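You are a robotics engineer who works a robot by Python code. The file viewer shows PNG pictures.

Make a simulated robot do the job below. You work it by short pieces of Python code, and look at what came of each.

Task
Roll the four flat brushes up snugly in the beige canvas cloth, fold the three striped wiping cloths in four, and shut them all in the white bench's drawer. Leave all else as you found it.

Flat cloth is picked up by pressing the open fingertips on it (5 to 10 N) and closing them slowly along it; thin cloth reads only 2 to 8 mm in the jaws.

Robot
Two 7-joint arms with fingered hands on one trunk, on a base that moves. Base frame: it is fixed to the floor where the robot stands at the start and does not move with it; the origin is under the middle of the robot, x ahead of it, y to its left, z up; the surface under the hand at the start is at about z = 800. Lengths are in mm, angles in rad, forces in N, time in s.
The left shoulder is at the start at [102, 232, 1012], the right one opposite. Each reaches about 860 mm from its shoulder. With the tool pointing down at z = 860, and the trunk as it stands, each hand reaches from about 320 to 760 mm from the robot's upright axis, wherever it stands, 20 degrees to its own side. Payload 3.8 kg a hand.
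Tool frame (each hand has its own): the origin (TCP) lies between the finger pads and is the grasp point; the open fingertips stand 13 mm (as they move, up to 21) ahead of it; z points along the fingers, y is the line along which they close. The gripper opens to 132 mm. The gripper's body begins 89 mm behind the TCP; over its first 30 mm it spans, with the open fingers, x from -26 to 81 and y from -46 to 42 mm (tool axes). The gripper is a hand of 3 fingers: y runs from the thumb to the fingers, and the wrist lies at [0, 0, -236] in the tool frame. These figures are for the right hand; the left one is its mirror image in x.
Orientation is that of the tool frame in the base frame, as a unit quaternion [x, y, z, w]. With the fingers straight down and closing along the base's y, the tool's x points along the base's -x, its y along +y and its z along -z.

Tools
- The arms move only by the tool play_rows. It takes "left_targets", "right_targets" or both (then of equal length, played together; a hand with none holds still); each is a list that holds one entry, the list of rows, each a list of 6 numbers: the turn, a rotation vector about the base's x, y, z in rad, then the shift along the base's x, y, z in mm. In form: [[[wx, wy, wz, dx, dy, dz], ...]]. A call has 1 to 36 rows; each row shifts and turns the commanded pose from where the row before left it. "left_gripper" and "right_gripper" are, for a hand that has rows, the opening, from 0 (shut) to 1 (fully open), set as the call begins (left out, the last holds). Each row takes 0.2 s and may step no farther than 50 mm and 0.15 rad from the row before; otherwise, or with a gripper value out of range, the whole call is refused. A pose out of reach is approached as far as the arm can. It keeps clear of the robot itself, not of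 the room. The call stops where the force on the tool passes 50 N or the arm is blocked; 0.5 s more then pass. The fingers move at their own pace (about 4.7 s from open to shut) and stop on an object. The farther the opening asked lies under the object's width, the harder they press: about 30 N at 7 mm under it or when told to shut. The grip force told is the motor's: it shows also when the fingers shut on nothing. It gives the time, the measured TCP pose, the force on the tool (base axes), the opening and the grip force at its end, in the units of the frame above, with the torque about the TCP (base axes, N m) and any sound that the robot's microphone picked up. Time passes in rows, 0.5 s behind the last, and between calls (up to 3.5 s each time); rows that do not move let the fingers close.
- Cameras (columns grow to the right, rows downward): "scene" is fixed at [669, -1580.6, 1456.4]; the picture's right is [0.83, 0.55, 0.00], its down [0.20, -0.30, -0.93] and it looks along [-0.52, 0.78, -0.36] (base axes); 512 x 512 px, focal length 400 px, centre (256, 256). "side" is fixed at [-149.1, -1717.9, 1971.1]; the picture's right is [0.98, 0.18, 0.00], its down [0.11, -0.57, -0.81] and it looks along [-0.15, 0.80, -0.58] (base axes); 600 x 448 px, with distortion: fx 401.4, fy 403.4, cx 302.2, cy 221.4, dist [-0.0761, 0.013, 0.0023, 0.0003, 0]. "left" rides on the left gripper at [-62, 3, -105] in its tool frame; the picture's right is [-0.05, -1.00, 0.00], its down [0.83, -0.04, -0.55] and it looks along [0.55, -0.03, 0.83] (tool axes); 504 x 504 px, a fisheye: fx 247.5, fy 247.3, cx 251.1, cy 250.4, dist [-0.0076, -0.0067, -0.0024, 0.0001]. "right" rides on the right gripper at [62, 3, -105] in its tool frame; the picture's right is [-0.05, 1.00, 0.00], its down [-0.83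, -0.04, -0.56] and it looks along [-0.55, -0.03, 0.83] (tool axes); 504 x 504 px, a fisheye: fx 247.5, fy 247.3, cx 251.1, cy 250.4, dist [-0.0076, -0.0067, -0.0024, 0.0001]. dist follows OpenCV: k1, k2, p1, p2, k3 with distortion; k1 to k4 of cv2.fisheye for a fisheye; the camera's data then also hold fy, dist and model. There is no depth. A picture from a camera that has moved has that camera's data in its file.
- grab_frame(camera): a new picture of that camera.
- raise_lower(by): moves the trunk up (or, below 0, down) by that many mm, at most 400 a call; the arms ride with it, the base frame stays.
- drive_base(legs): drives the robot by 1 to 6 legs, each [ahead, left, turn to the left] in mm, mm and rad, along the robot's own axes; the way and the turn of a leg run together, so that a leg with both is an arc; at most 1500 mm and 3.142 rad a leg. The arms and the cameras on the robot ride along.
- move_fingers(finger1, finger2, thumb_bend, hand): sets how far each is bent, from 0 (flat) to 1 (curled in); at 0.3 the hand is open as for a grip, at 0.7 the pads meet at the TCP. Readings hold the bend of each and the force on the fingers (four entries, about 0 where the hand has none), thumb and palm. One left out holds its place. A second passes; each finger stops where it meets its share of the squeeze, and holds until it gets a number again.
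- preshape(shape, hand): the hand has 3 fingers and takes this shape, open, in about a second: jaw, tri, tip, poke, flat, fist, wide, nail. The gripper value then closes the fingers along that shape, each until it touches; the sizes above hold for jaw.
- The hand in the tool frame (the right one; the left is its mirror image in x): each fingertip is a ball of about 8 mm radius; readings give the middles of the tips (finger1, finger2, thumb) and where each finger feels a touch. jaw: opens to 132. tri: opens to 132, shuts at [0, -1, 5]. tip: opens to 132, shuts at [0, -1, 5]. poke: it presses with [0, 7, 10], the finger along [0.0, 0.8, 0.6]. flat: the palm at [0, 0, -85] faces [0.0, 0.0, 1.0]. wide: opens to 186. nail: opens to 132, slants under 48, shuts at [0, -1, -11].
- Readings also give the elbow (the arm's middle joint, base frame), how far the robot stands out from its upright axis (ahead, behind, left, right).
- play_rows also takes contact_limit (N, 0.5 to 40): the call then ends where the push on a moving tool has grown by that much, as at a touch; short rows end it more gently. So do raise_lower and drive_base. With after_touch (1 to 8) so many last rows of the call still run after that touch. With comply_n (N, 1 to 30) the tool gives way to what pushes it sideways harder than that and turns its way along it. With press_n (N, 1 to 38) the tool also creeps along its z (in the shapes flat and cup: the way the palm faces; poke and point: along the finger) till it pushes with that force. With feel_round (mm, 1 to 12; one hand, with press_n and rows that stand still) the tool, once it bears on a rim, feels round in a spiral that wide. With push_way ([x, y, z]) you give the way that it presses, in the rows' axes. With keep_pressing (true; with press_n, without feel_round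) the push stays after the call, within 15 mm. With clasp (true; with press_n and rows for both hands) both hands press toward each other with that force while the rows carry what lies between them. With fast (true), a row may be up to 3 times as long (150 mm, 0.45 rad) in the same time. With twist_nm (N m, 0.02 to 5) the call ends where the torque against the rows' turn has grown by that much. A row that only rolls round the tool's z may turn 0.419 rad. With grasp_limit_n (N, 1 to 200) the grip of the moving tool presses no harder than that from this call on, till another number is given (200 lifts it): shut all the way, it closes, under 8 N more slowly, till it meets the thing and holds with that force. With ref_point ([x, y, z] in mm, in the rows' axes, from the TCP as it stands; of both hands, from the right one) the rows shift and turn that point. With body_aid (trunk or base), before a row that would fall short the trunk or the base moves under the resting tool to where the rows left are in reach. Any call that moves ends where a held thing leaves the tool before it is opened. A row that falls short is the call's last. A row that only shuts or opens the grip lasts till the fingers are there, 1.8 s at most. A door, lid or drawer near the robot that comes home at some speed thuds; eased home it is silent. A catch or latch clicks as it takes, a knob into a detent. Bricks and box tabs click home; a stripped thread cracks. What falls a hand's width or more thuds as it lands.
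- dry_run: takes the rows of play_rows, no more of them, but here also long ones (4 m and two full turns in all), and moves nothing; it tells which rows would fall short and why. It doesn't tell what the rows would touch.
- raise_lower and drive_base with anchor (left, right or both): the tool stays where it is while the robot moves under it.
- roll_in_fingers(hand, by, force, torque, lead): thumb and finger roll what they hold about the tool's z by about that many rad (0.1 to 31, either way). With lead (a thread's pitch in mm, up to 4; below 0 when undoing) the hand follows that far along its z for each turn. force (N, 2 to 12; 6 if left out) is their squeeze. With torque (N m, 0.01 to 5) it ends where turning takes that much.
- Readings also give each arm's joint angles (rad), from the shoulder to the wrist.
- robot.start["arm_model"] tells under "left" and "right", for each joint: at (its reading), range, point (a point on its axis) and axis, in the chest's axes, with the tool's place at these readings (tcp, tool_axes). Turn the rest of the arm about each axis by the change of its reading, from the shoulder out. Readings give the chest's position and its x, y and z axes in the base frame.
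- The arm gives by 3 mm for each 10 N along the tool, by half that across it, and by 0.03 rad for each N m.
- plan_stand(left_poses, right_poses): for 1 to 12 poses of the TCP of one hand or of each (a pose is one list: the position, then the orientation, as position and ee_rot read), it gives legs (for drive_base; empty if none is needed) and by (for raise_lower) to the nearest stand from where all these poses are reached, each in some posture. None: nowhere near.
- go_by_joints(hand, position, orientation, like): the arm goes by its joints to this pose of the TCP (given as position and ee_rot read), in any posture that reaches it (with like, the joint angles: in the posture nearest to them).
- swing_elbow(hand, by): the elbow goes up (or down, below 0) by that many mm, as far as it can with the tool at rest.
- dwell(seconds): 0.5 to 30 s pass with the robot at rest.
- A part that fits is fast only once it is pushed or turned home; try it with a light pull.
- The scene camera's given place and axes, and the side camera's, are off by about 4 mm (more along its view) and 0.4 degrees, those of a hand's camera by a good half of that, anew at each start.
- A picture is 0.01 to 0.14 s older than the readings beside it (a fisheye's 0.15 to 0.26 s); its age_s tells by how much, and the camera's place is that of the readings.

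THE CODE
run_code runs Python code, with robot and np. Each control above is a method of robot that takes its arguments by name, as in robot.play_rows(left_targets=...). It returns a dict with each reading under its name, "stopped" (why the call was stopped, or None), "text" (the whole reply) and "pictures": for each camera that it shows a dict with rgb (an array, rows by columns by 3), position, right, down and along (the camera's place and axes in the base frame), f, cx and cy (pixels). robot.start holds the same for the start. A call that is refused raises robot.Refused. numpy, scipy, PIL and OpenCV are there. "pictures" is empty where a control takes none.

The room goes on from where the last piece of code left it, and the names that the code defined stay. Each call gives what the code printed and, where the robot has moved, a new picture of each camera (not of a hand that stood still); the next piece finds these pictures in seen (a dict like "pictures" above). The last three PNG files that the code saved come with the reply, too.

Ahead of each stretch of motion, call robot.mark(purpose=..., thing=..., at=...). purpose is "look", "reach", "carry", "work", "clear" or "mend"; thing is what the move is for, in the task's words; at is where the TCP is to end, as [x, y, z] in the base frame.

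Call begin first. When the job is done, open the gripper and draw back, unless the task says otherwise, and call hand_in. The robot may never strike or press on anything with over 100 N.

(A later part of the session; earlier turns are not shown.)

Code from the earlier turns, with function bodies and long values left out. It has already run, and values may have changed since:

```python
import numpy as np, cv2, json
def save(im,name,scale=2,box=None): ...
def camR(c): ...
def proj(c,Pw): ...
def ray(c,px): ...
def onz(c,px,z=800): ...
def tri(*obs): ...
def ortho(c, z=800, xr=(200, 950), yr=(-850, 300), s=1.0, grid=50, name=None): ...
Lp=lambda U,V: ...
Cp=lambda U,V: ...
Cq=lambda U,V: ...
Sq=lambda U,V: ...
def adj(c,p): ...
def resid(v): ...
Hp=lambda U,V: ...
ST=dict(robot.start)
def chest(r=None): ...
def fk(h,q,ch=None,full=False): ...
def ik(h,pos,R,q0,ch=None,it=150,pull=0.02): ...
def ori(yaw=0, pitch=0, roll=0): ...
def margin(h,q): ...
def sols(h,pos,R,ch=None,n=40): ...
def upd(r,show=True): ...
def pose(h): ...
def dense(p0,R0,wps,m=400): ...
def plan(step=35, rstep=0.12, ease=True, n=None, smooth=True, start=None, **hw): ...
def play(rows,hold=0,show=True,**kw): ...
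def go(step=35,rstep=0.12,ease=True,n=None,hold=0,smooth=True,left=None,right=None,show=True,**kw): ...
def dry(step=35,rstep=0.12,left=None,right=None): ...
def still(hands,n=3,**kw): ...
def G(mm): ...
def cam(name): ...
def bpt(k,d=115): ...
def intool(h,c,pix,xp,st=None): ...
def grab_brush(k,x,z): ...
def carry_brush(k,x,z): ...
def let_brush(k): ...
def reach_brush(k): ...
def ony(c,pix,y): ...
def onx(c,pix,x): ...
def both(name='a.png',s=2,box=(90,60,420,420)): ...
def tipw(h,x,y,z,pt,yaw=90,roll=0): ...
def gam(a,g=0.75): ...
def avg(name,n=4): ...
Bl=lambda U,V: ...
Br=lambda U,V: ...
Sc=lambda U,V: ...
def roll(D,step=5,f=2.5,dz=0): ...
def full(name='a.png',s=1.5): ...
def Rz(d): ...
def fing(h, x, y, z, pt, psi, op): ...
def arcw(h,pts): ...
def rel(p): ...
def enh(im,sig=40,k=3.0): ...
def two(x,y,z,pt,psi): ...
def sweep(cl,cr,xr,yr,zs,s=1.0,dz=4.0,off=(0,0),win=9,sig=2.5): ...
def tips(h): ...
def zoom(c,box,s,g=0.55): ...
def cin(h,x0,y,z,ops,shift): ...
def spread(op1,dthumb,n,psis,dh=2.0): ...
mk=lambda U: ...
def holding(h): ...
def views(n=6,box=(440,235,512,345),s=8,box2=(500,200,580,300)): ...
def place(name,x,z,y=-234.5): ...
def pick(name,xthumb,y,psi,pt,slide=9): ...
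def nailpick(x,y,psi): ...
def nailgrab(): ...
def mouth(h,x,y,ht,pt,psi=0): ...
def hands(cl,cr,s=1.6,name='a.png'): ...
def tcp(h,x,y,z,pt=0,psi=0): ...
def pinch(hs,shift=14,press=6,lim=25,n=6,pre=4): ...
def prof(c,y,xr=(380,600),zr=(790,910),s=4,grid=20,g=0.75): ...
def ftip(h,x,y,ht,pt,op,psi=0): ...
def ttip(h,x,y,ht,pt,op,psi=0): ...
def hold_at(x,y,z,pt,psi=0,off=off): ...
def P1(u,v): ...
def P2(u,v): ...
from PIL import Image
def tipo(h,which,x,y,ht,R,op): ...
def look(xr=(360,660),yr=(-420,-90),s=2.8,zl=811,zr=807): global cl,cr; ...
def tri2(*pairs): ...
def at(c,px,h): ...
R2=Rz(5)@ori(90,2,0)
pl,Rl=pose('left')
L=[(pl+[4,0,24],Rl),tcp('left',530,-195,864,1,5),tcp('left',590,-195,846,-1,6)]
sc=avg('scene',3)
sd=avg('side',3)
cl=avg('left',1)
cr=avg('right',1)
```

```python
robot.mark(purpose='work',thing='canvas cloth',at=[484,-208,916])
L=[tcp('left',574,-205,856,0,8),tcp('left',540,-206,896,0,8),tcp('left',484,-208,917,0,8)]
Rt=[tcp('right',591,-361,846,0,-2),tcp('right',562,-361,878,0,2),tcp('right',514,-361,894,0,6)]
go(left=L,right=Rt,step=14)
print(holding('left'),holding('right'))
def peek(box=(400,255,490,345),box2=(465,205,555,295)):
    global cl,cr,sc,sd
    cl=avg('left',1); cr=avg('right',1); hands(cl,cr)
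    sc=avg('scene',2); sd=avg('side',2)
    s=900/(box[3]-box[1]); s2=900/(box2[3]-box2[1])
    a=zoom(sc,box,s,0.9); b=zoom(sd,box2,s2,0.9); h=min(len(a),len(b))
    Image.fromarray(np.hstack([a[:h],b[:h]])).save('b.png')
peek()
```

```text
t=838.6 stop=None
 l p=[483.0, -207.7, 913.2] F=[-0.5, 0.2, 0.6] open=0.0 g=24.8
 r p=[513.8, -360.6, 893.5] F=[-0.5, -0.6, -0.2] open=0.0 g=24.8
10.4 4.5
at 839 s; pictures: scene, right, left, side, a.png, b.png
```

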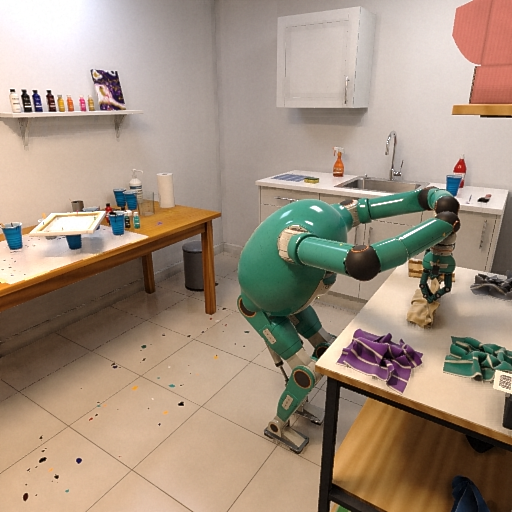

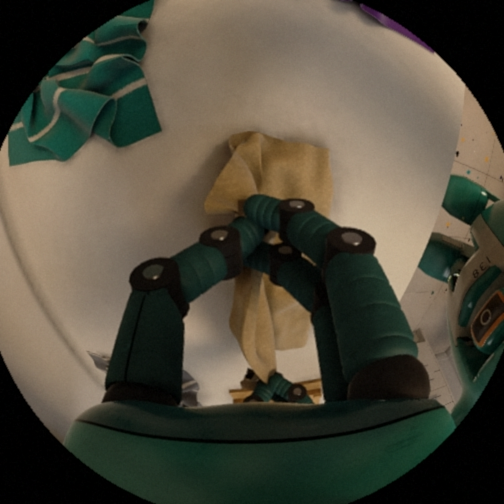

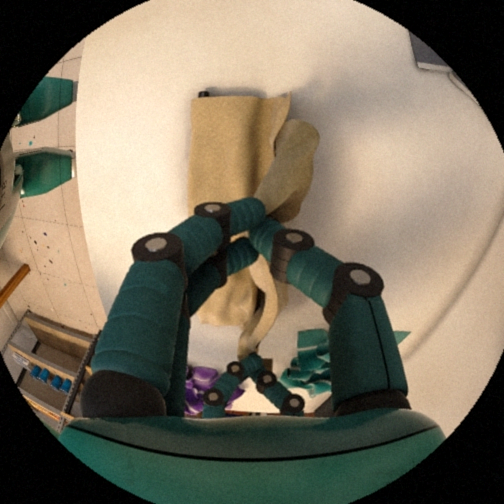

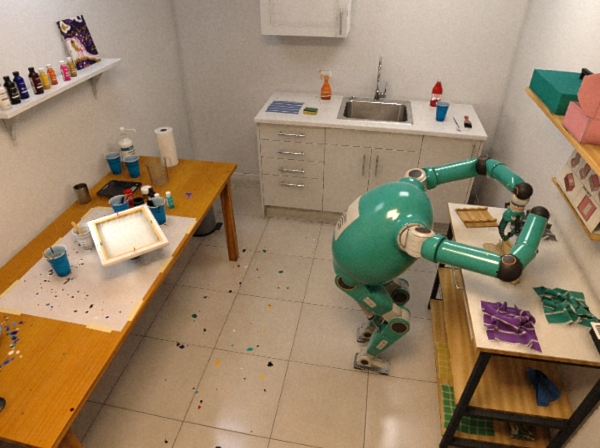

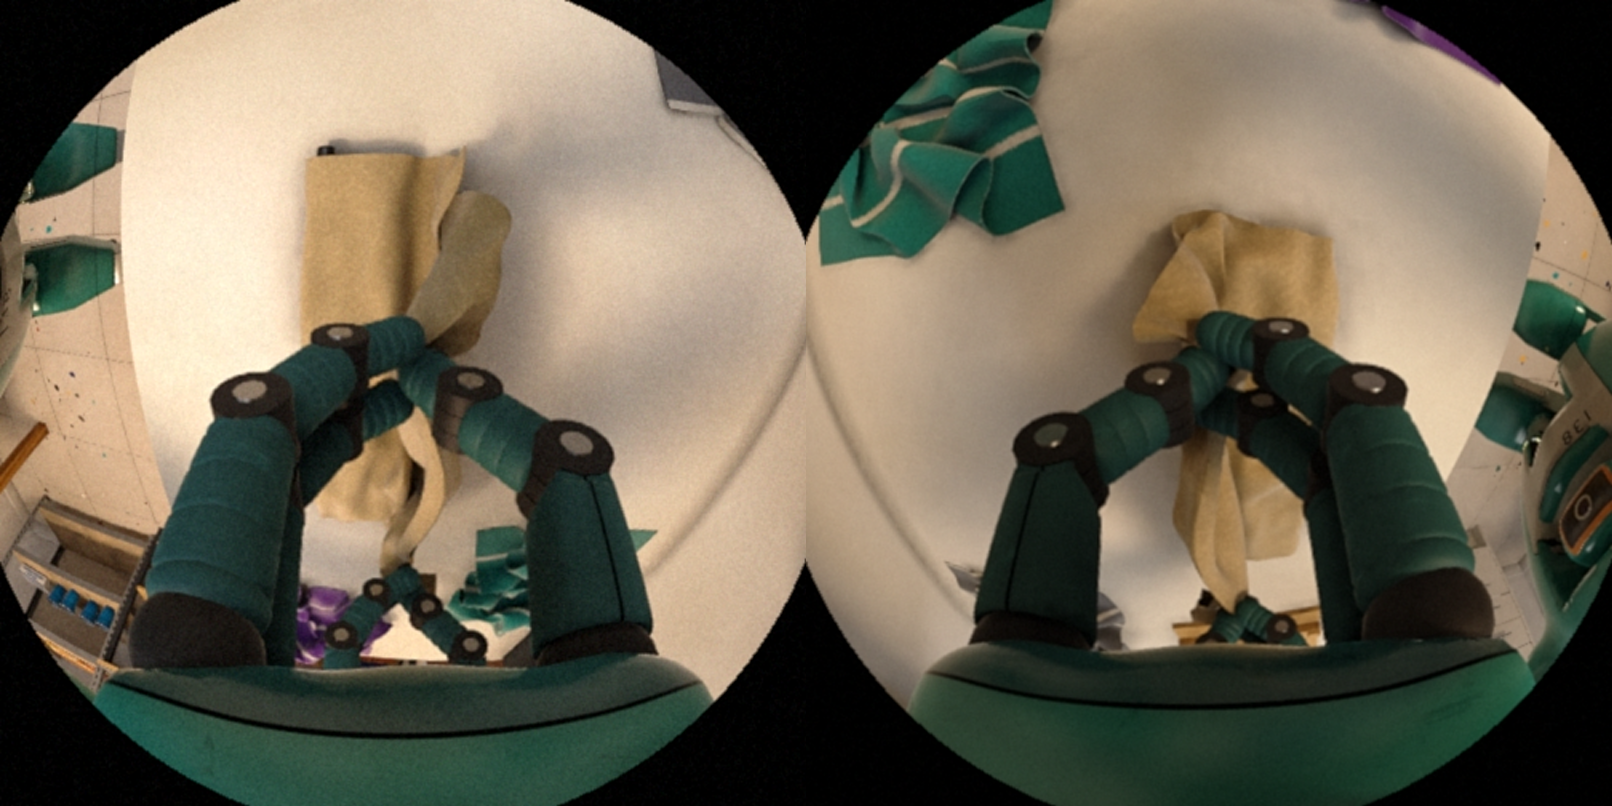

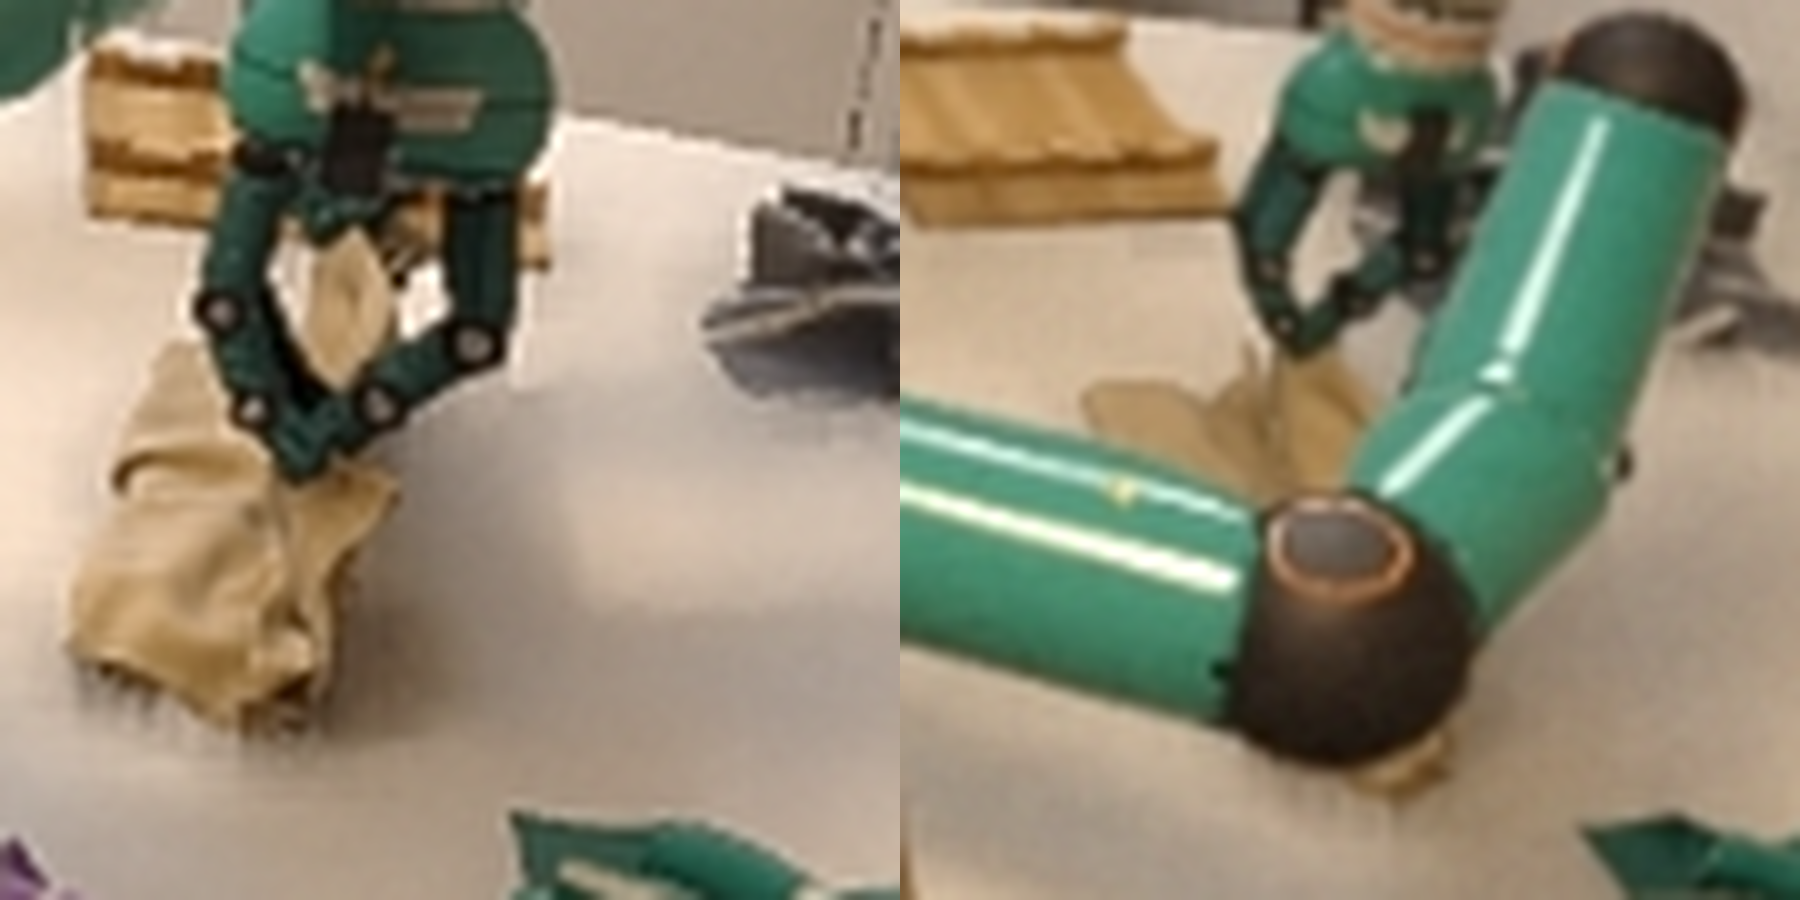

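```python
L=[tcp('left',470,-209,932,0,8),tcp('left',455,-210,946,0,8)]
Rt=[tcp('right',500,-362,912,0,6),tcp('right',485,-363,927,0,6)]
go(left=L,right=Rt,step=7)
print(holding('left'),holding('right'))
peek()
Image.fromarray(np.hstack([zoom(cl,(150,70,340,360),3.3,0.9),zoom(cr,(160,110,350,400),3.3,0.8)])).save('a.png')
```

```text
t=841.0 stop=None
 l p=[455.0, -210.2, 945.3] F=[-0.4, 0.2, 0.8] open=0.0 g=25.4
 r p=[485.4, -363.2, 926.8] F=[-0.6, -0.6, -0.3] open=0.0 g=24.6
10.4 2.8
at 841 s; pictures: scene, right, left, side, b.png, a.png
```

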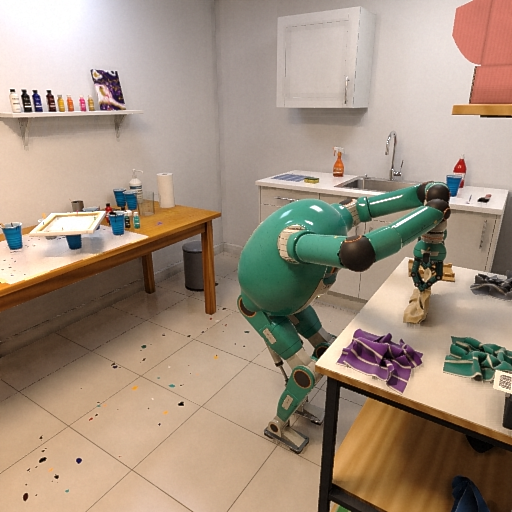

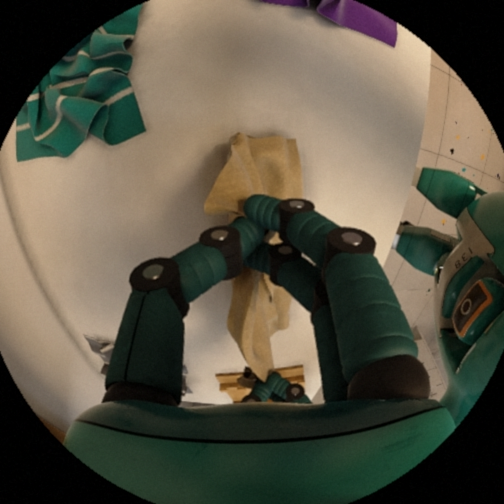

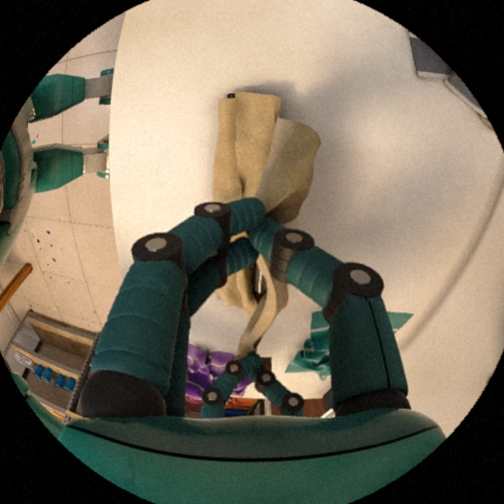

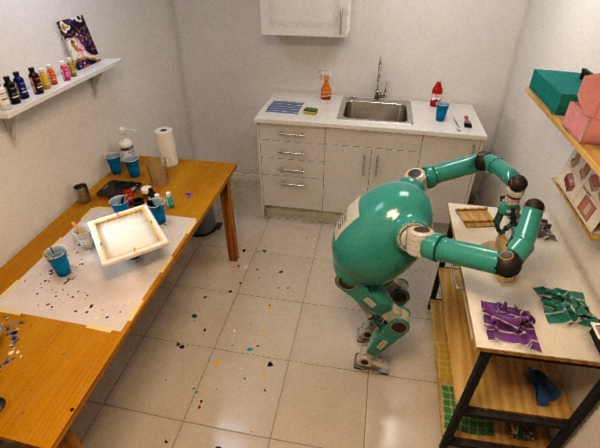

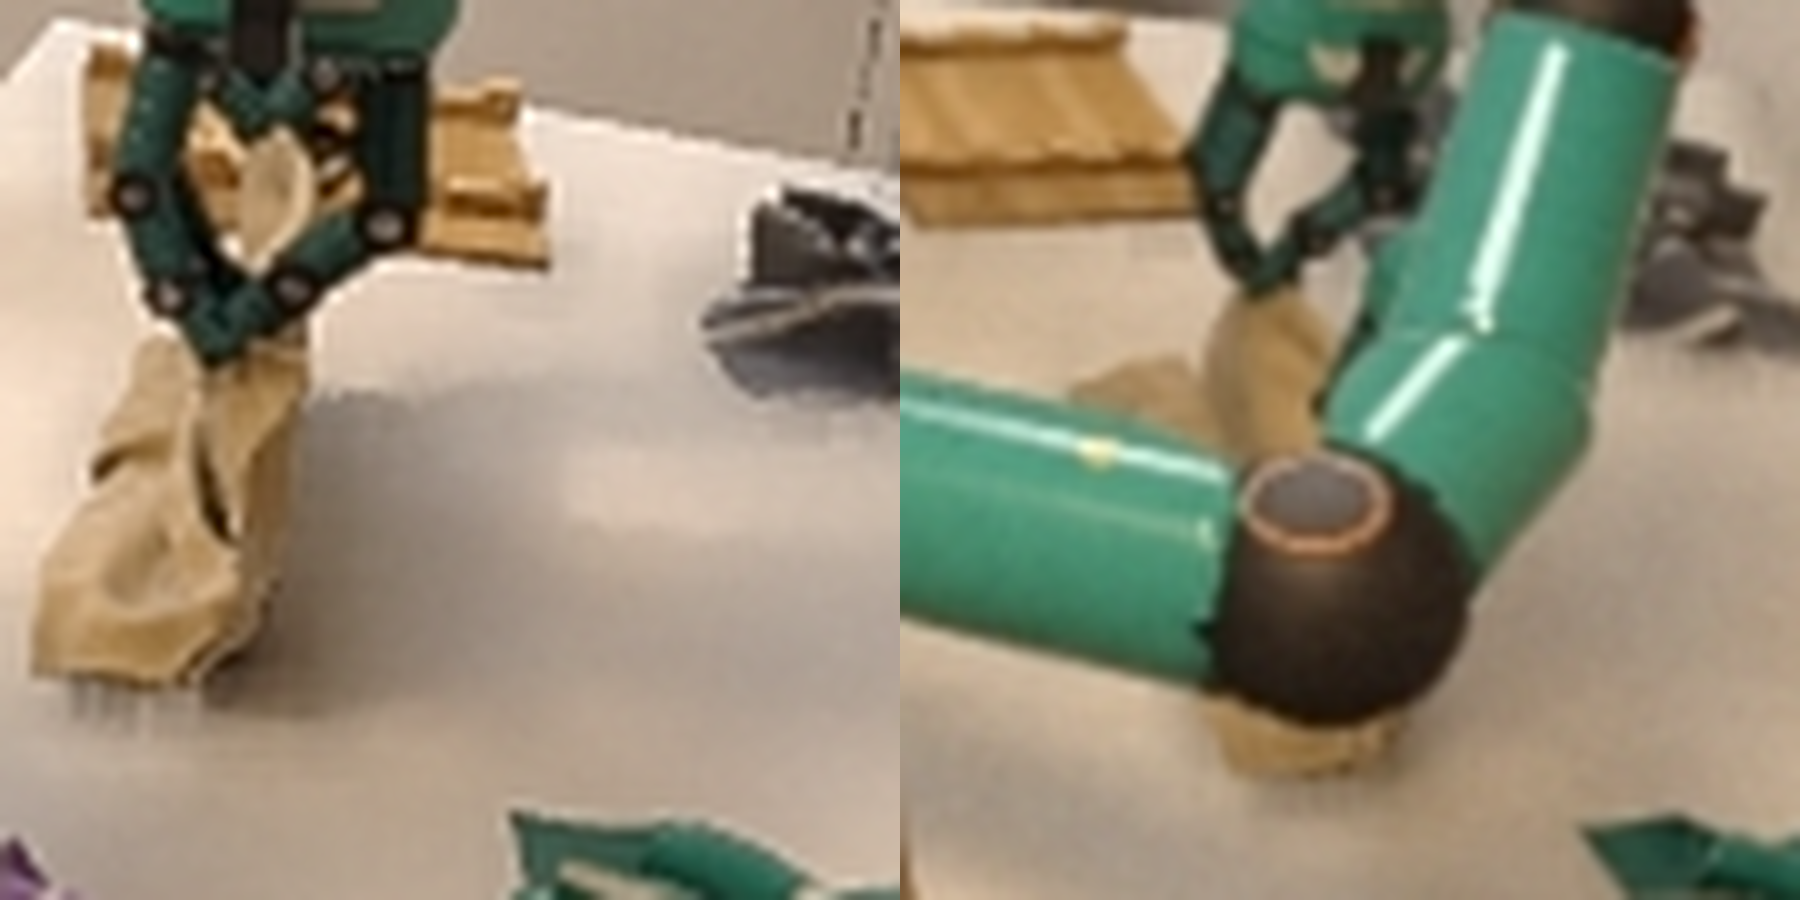

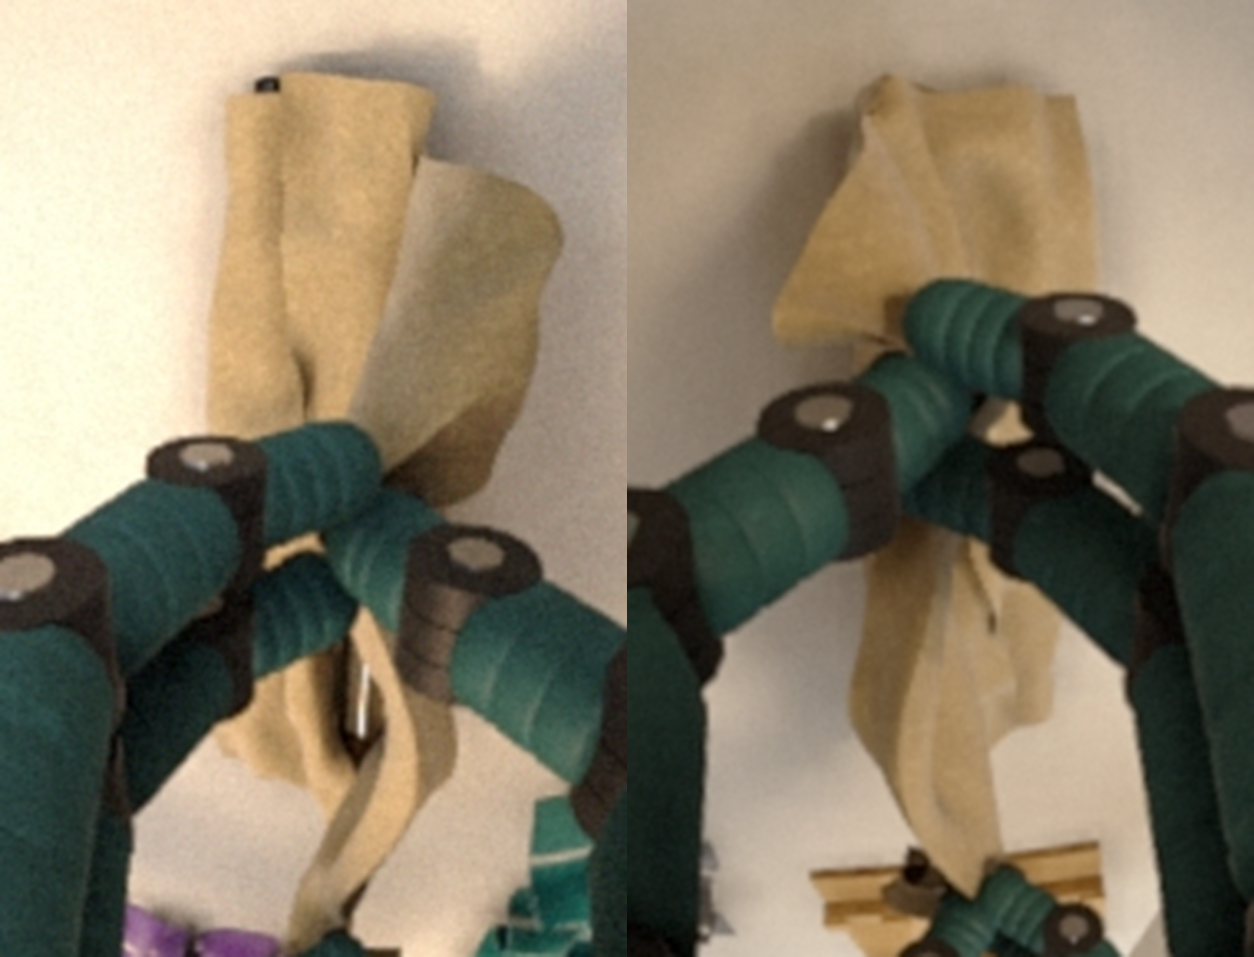

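```python
L=[tcp('left',443,-211,954,0,8),tcp('left',428,-212,958,0,8)]
Rt=[tcp('right',472,-364,935,0,6),tcp('right',456,-365,939,0,6)]
go(left=L,right=Rt,step=5)
print(holding('left'),holding('right'))
peek()
Image.fromarray(np.hstack([zoom(cl,(150,70,340,360),3.3,0.9),zoom(cr,(160,110,350,400),3.3,0.8)])).save('a.png')
```

```text
t=843.1 stop=None
 l p=[428.2, -212.2, 957.8] F=[-0.3, 0.1, 0.9] open=0.0 g=24.4
 r p=[455.2, -364.7, 939.2] F=[-0.5, -0.6, -0.2] open=0.0 g=25.1
10.4 2.8
at 843 s; pictures: scene, right, left, side, b.png, a.png
```

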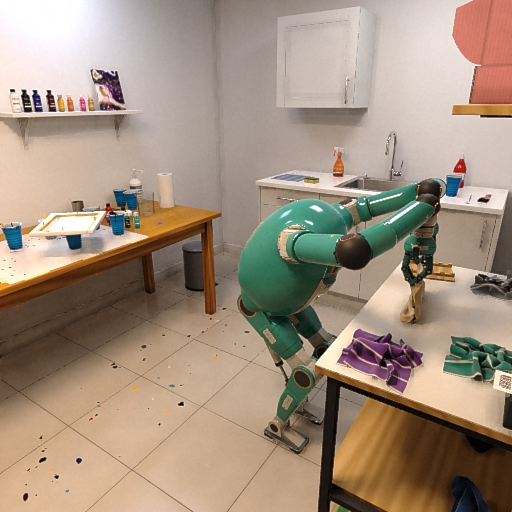

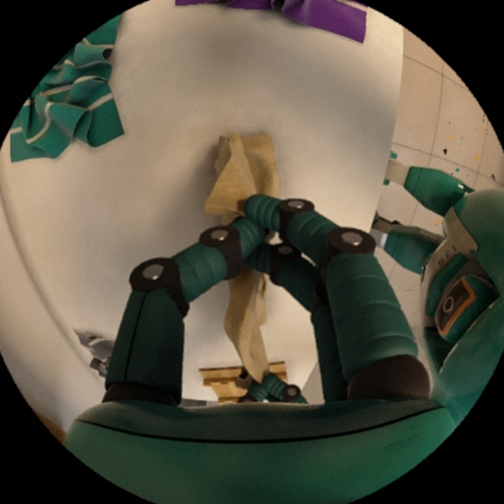

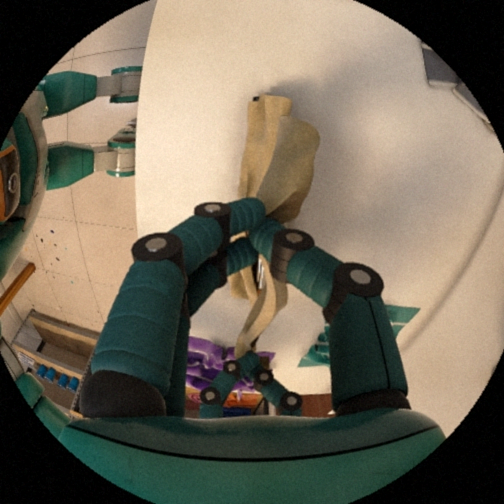

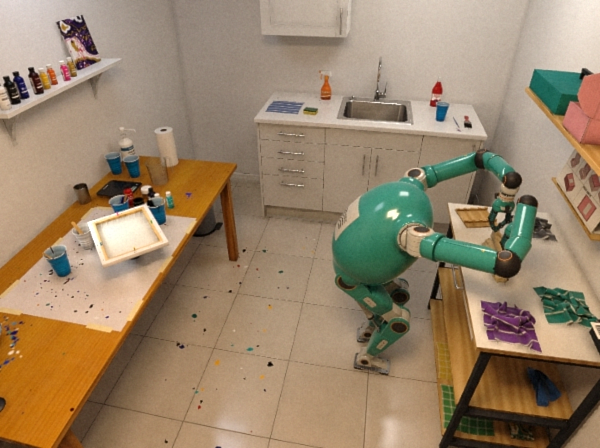

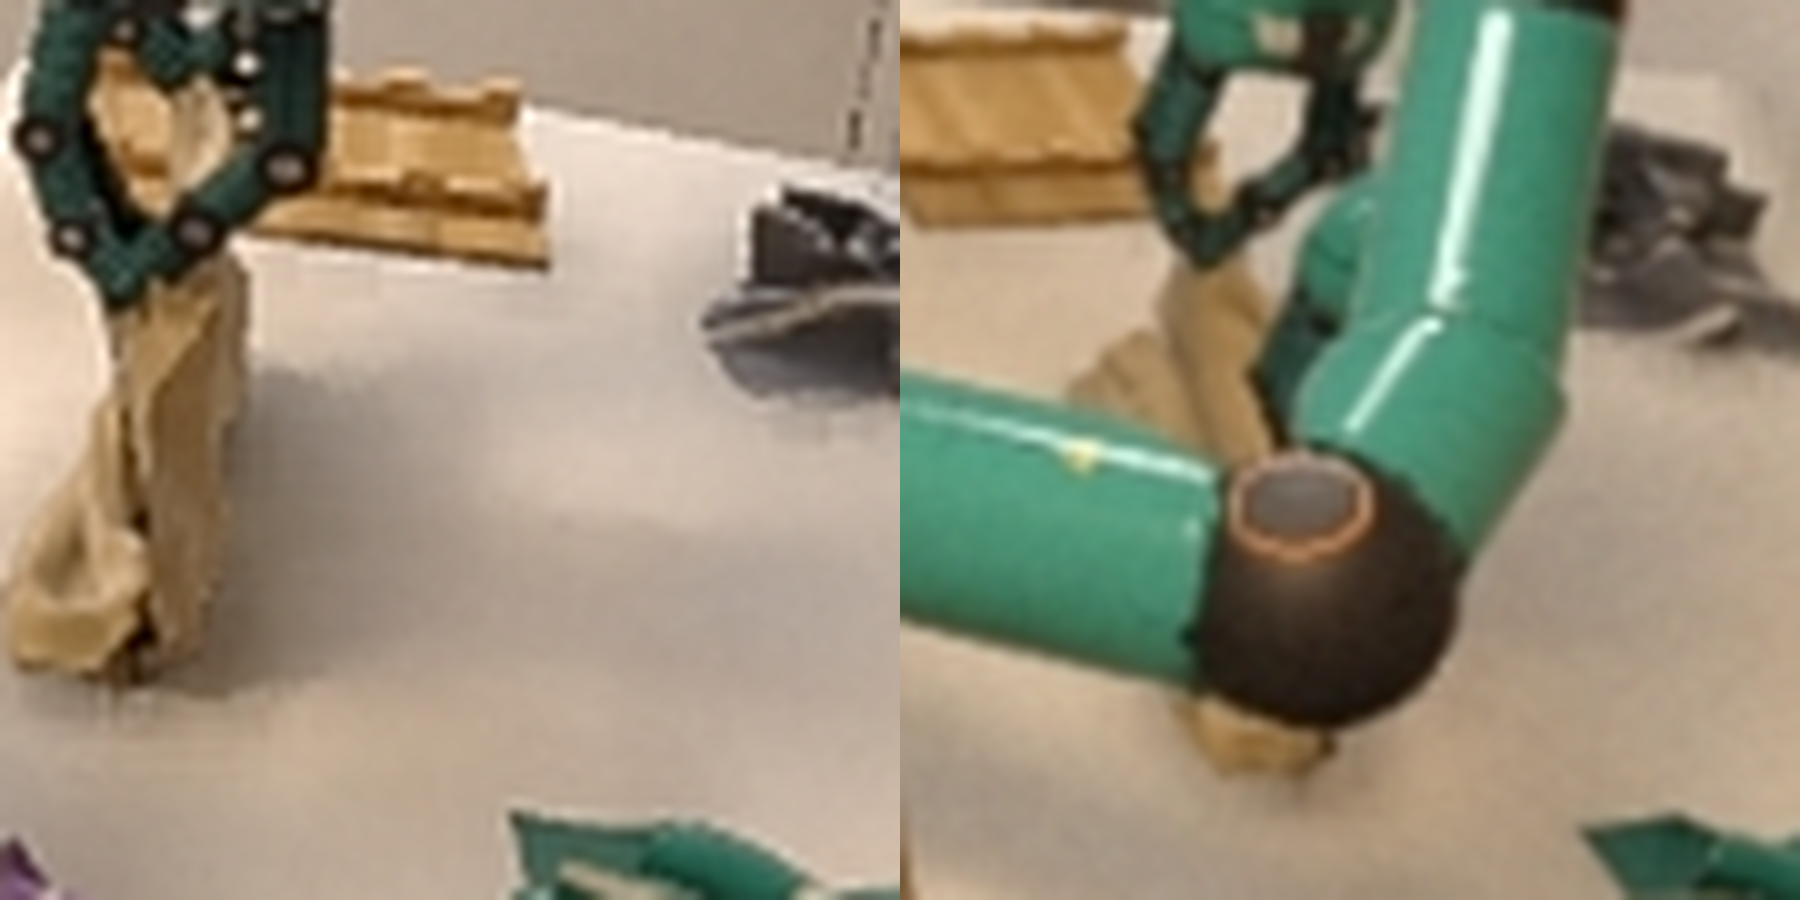

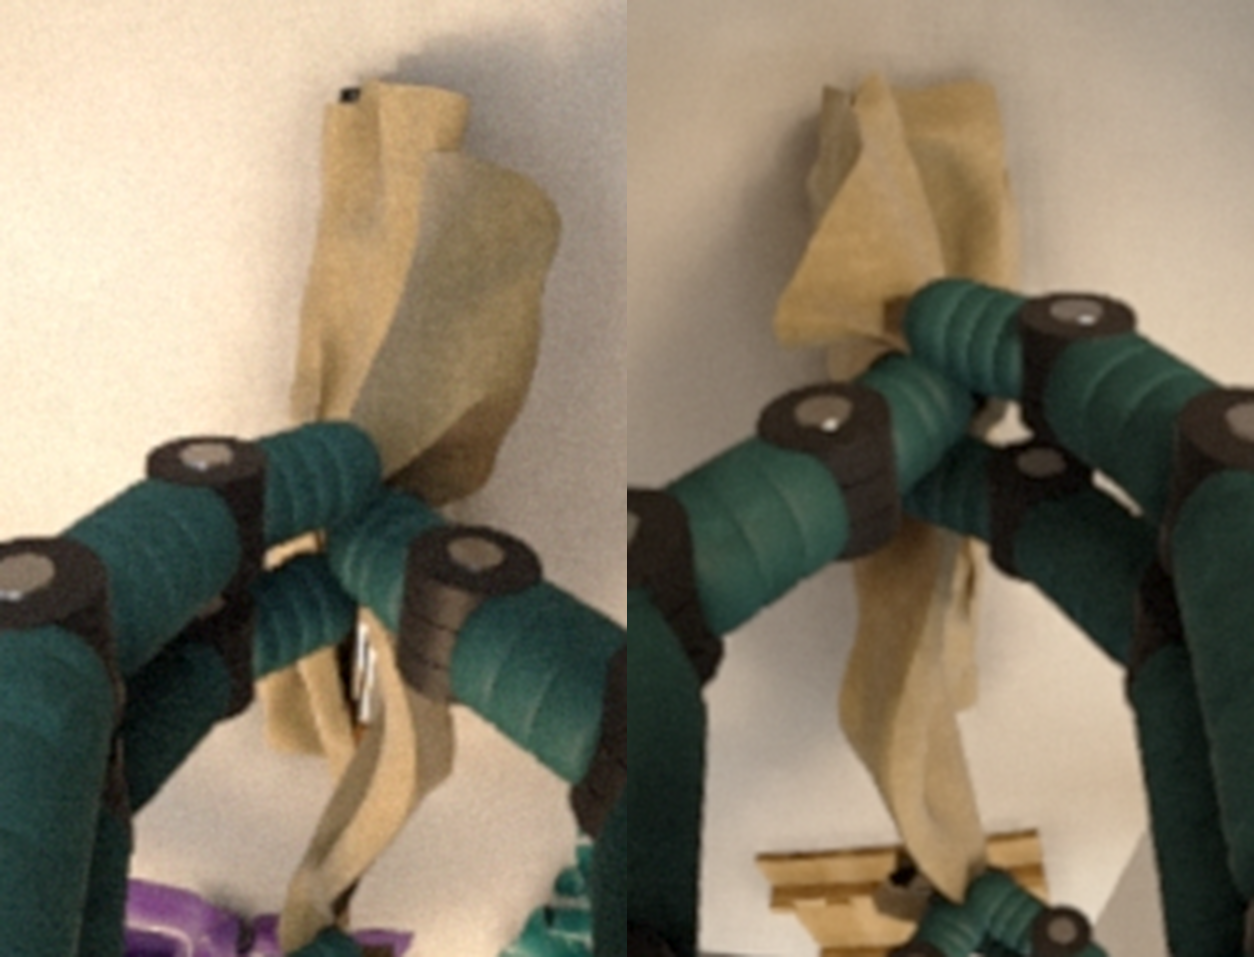

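```python
L=[tcp('left',490,-209,950,0,8),tcp('left',550,-207,916,0,8),tcp('left',585,-206,868,0,8)]
Rt=[tcp('right',515,-363,931,0,6),tcp('right',568,-361,900,0,6),tcp('right',598,-360,858,0,6)]
go(left=L,right=Rt,step=16)
print(holding('left'),holding('right'))
peek()
xr=(380,640);yr=(-430,-100)
Image.fromarray(np.hstack([ortho(cl,825,xr,yr,s=2.9,grid=20),ortho(cr,821,xr,yr,s=2.9,grid=20)])).save('c.png')
```

```text
t=846.4 stop=None
 l p=[585.6, -205.4, 868.5] F=[-0.6, 0.1, 0.8] open=0.0 g=25.3
 r p=[598.7, -360.2, 857.3] F=[-0.7, -0.6, 0.0] open=0.0 g=25.4
10.4 2.8
at 846 s; pictures: scene, right, left, side, a.png, b.png, c.png
```

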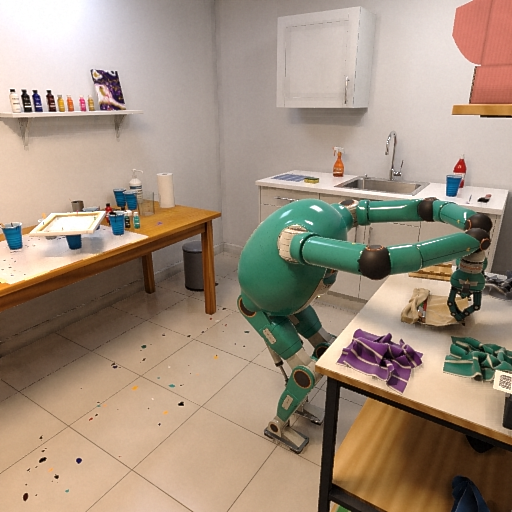

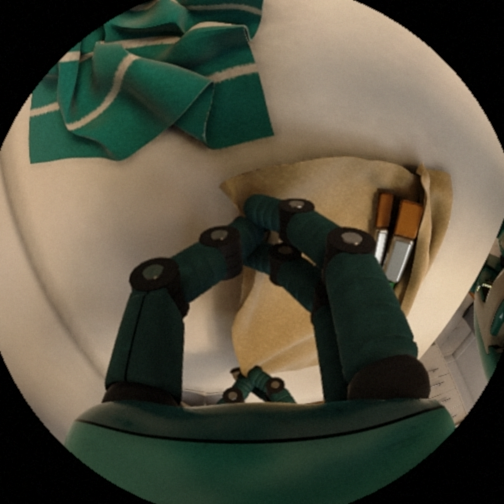

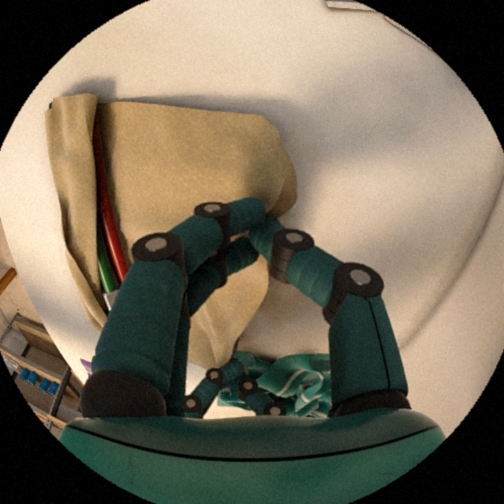

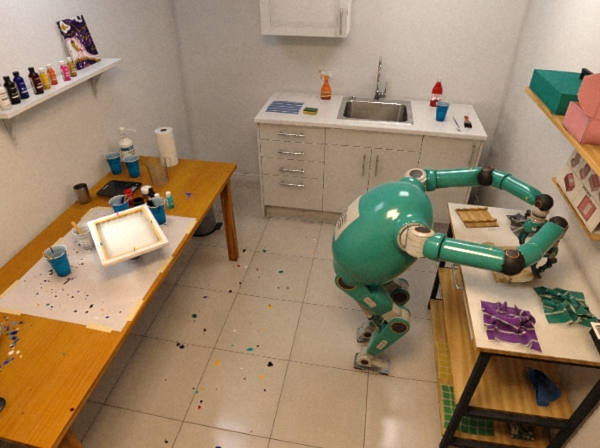

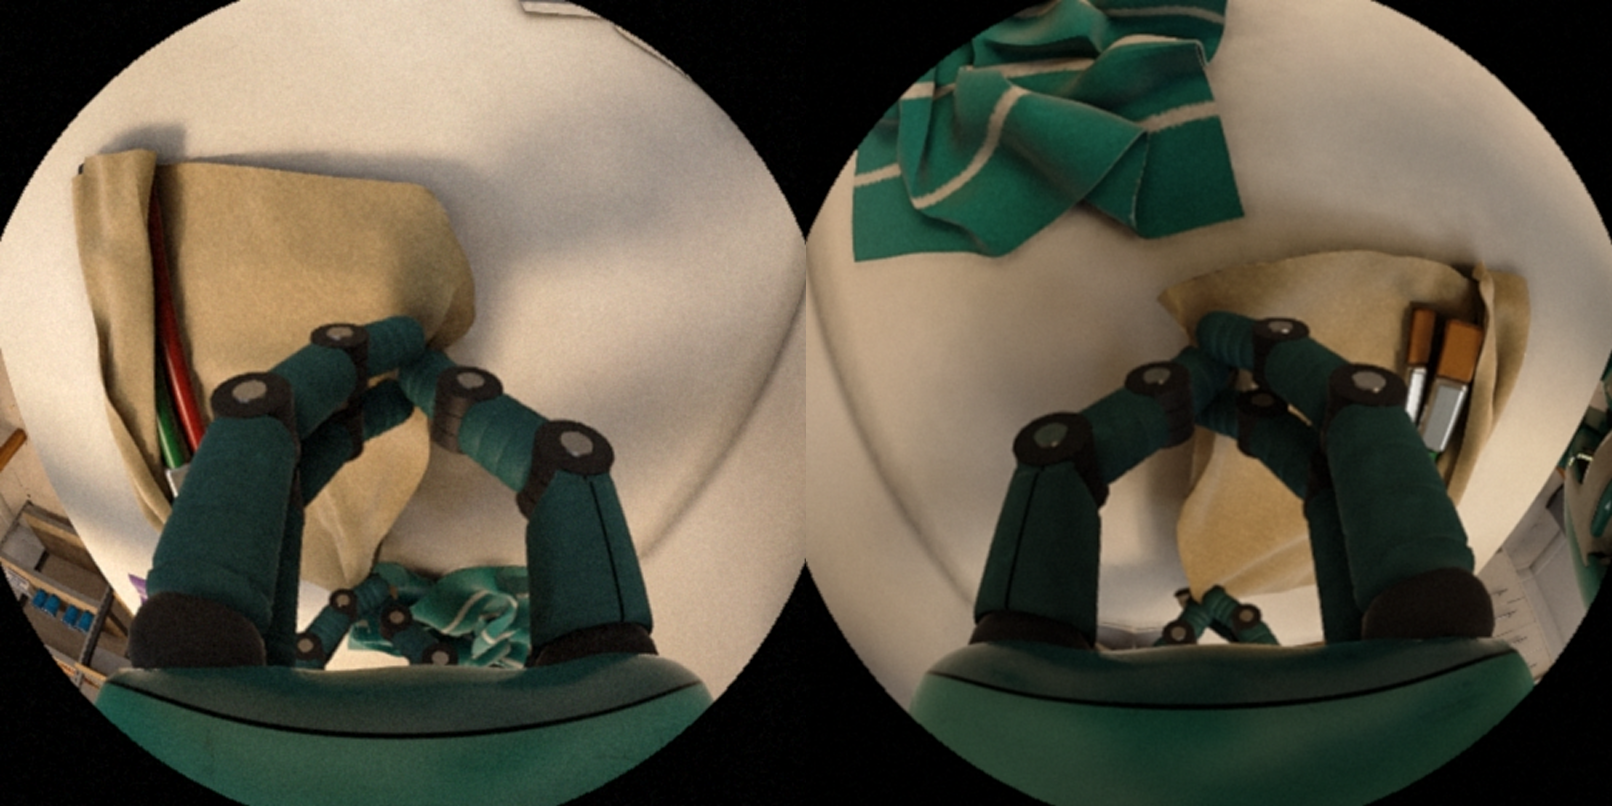

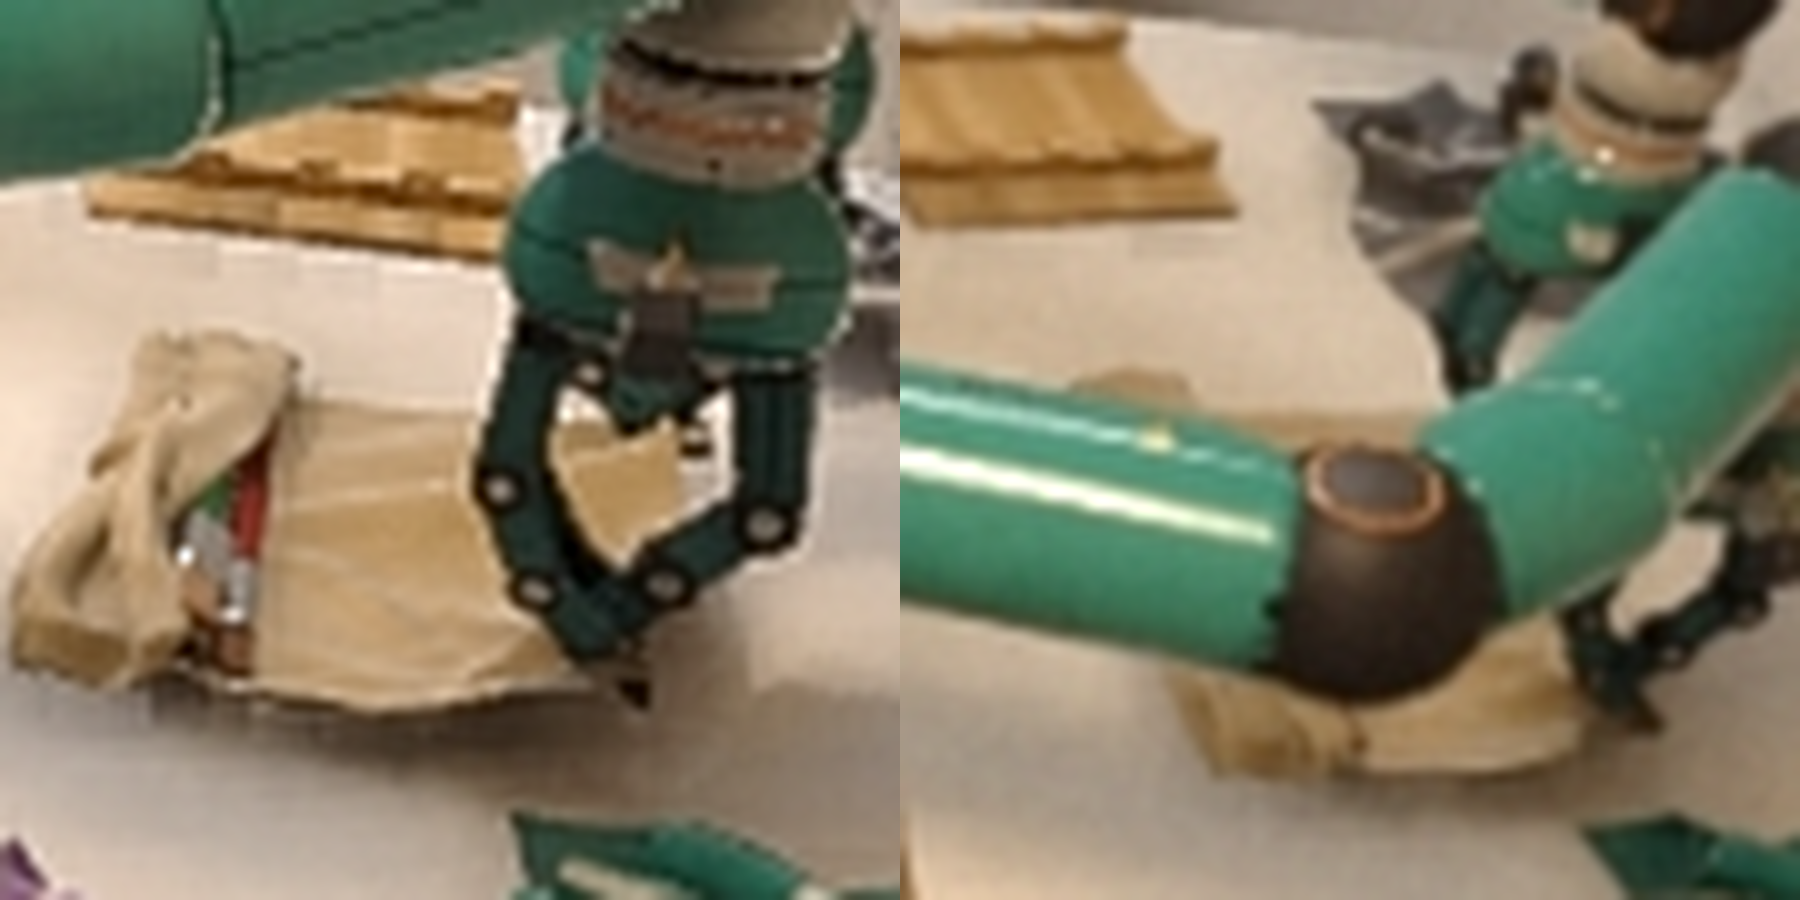

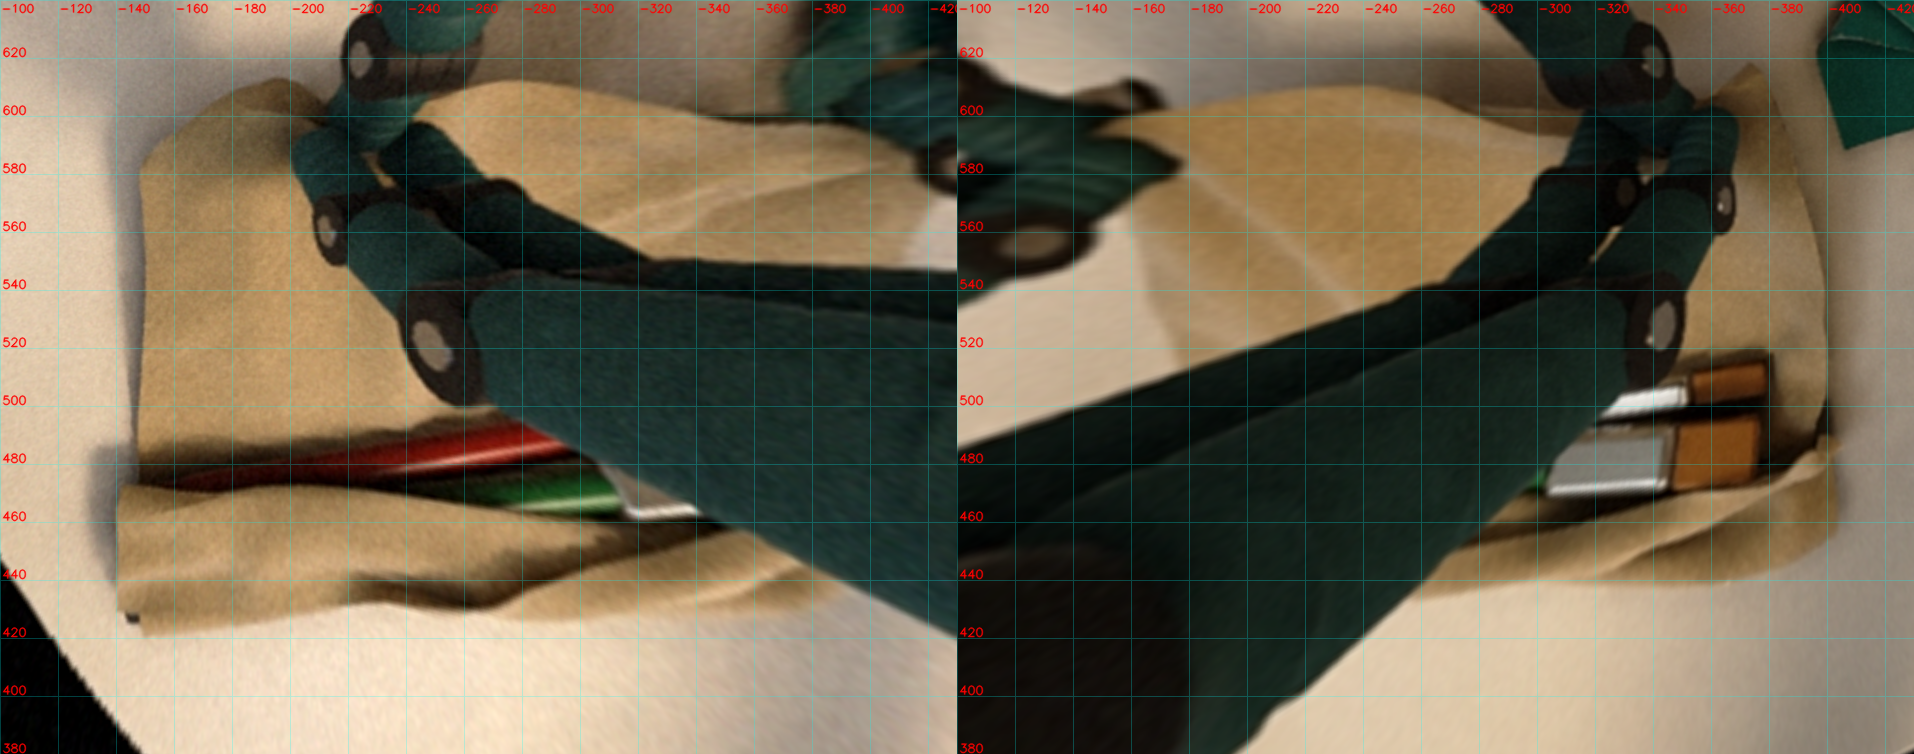

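```python
L=[tcp('left',555,-205,908,0,8),tcp('left',500,-205,938,0,8),tcp('left',456,-205,947,0,6)]
Rt=[tcp('right',565,-360,897,0,6),tcp('right',512,-361,929,0,6),tcp('right',466,-361,941,0,6)]
go(left=L,right=Rt,step=14)
print(holding('left'),holding('right'))
peek()
Image.fromarray(np.hstack([zoom(cl,(150,70,340,360),3.3,0.9),zoom(cr,(160,110,350,400),3.3,0.8)])).save('a.png')
xr=(380,560);yr=(-430,-100)
Image.fromarray(np.hstack([ortho(cl,825,xr,yr,s=2.9,grid=20),ortho(cr,821,xr,yr,s=2.9,grid=20)])).save('c.png')
```

```text
t=849.6 stop=None
 l p=[455.3, -205.1, 946.8] F=[-0.5, -0.1, 0.7] open=0.0 g=25.1
 r p=[465.5, -360.8, 941.7] F=[-0.3, -0.4, -0.1] open=0.0 g=24.7
10.4 2.8
at 850 s; pictures: scene, right, left, side, b.png, a.png, c.png
```

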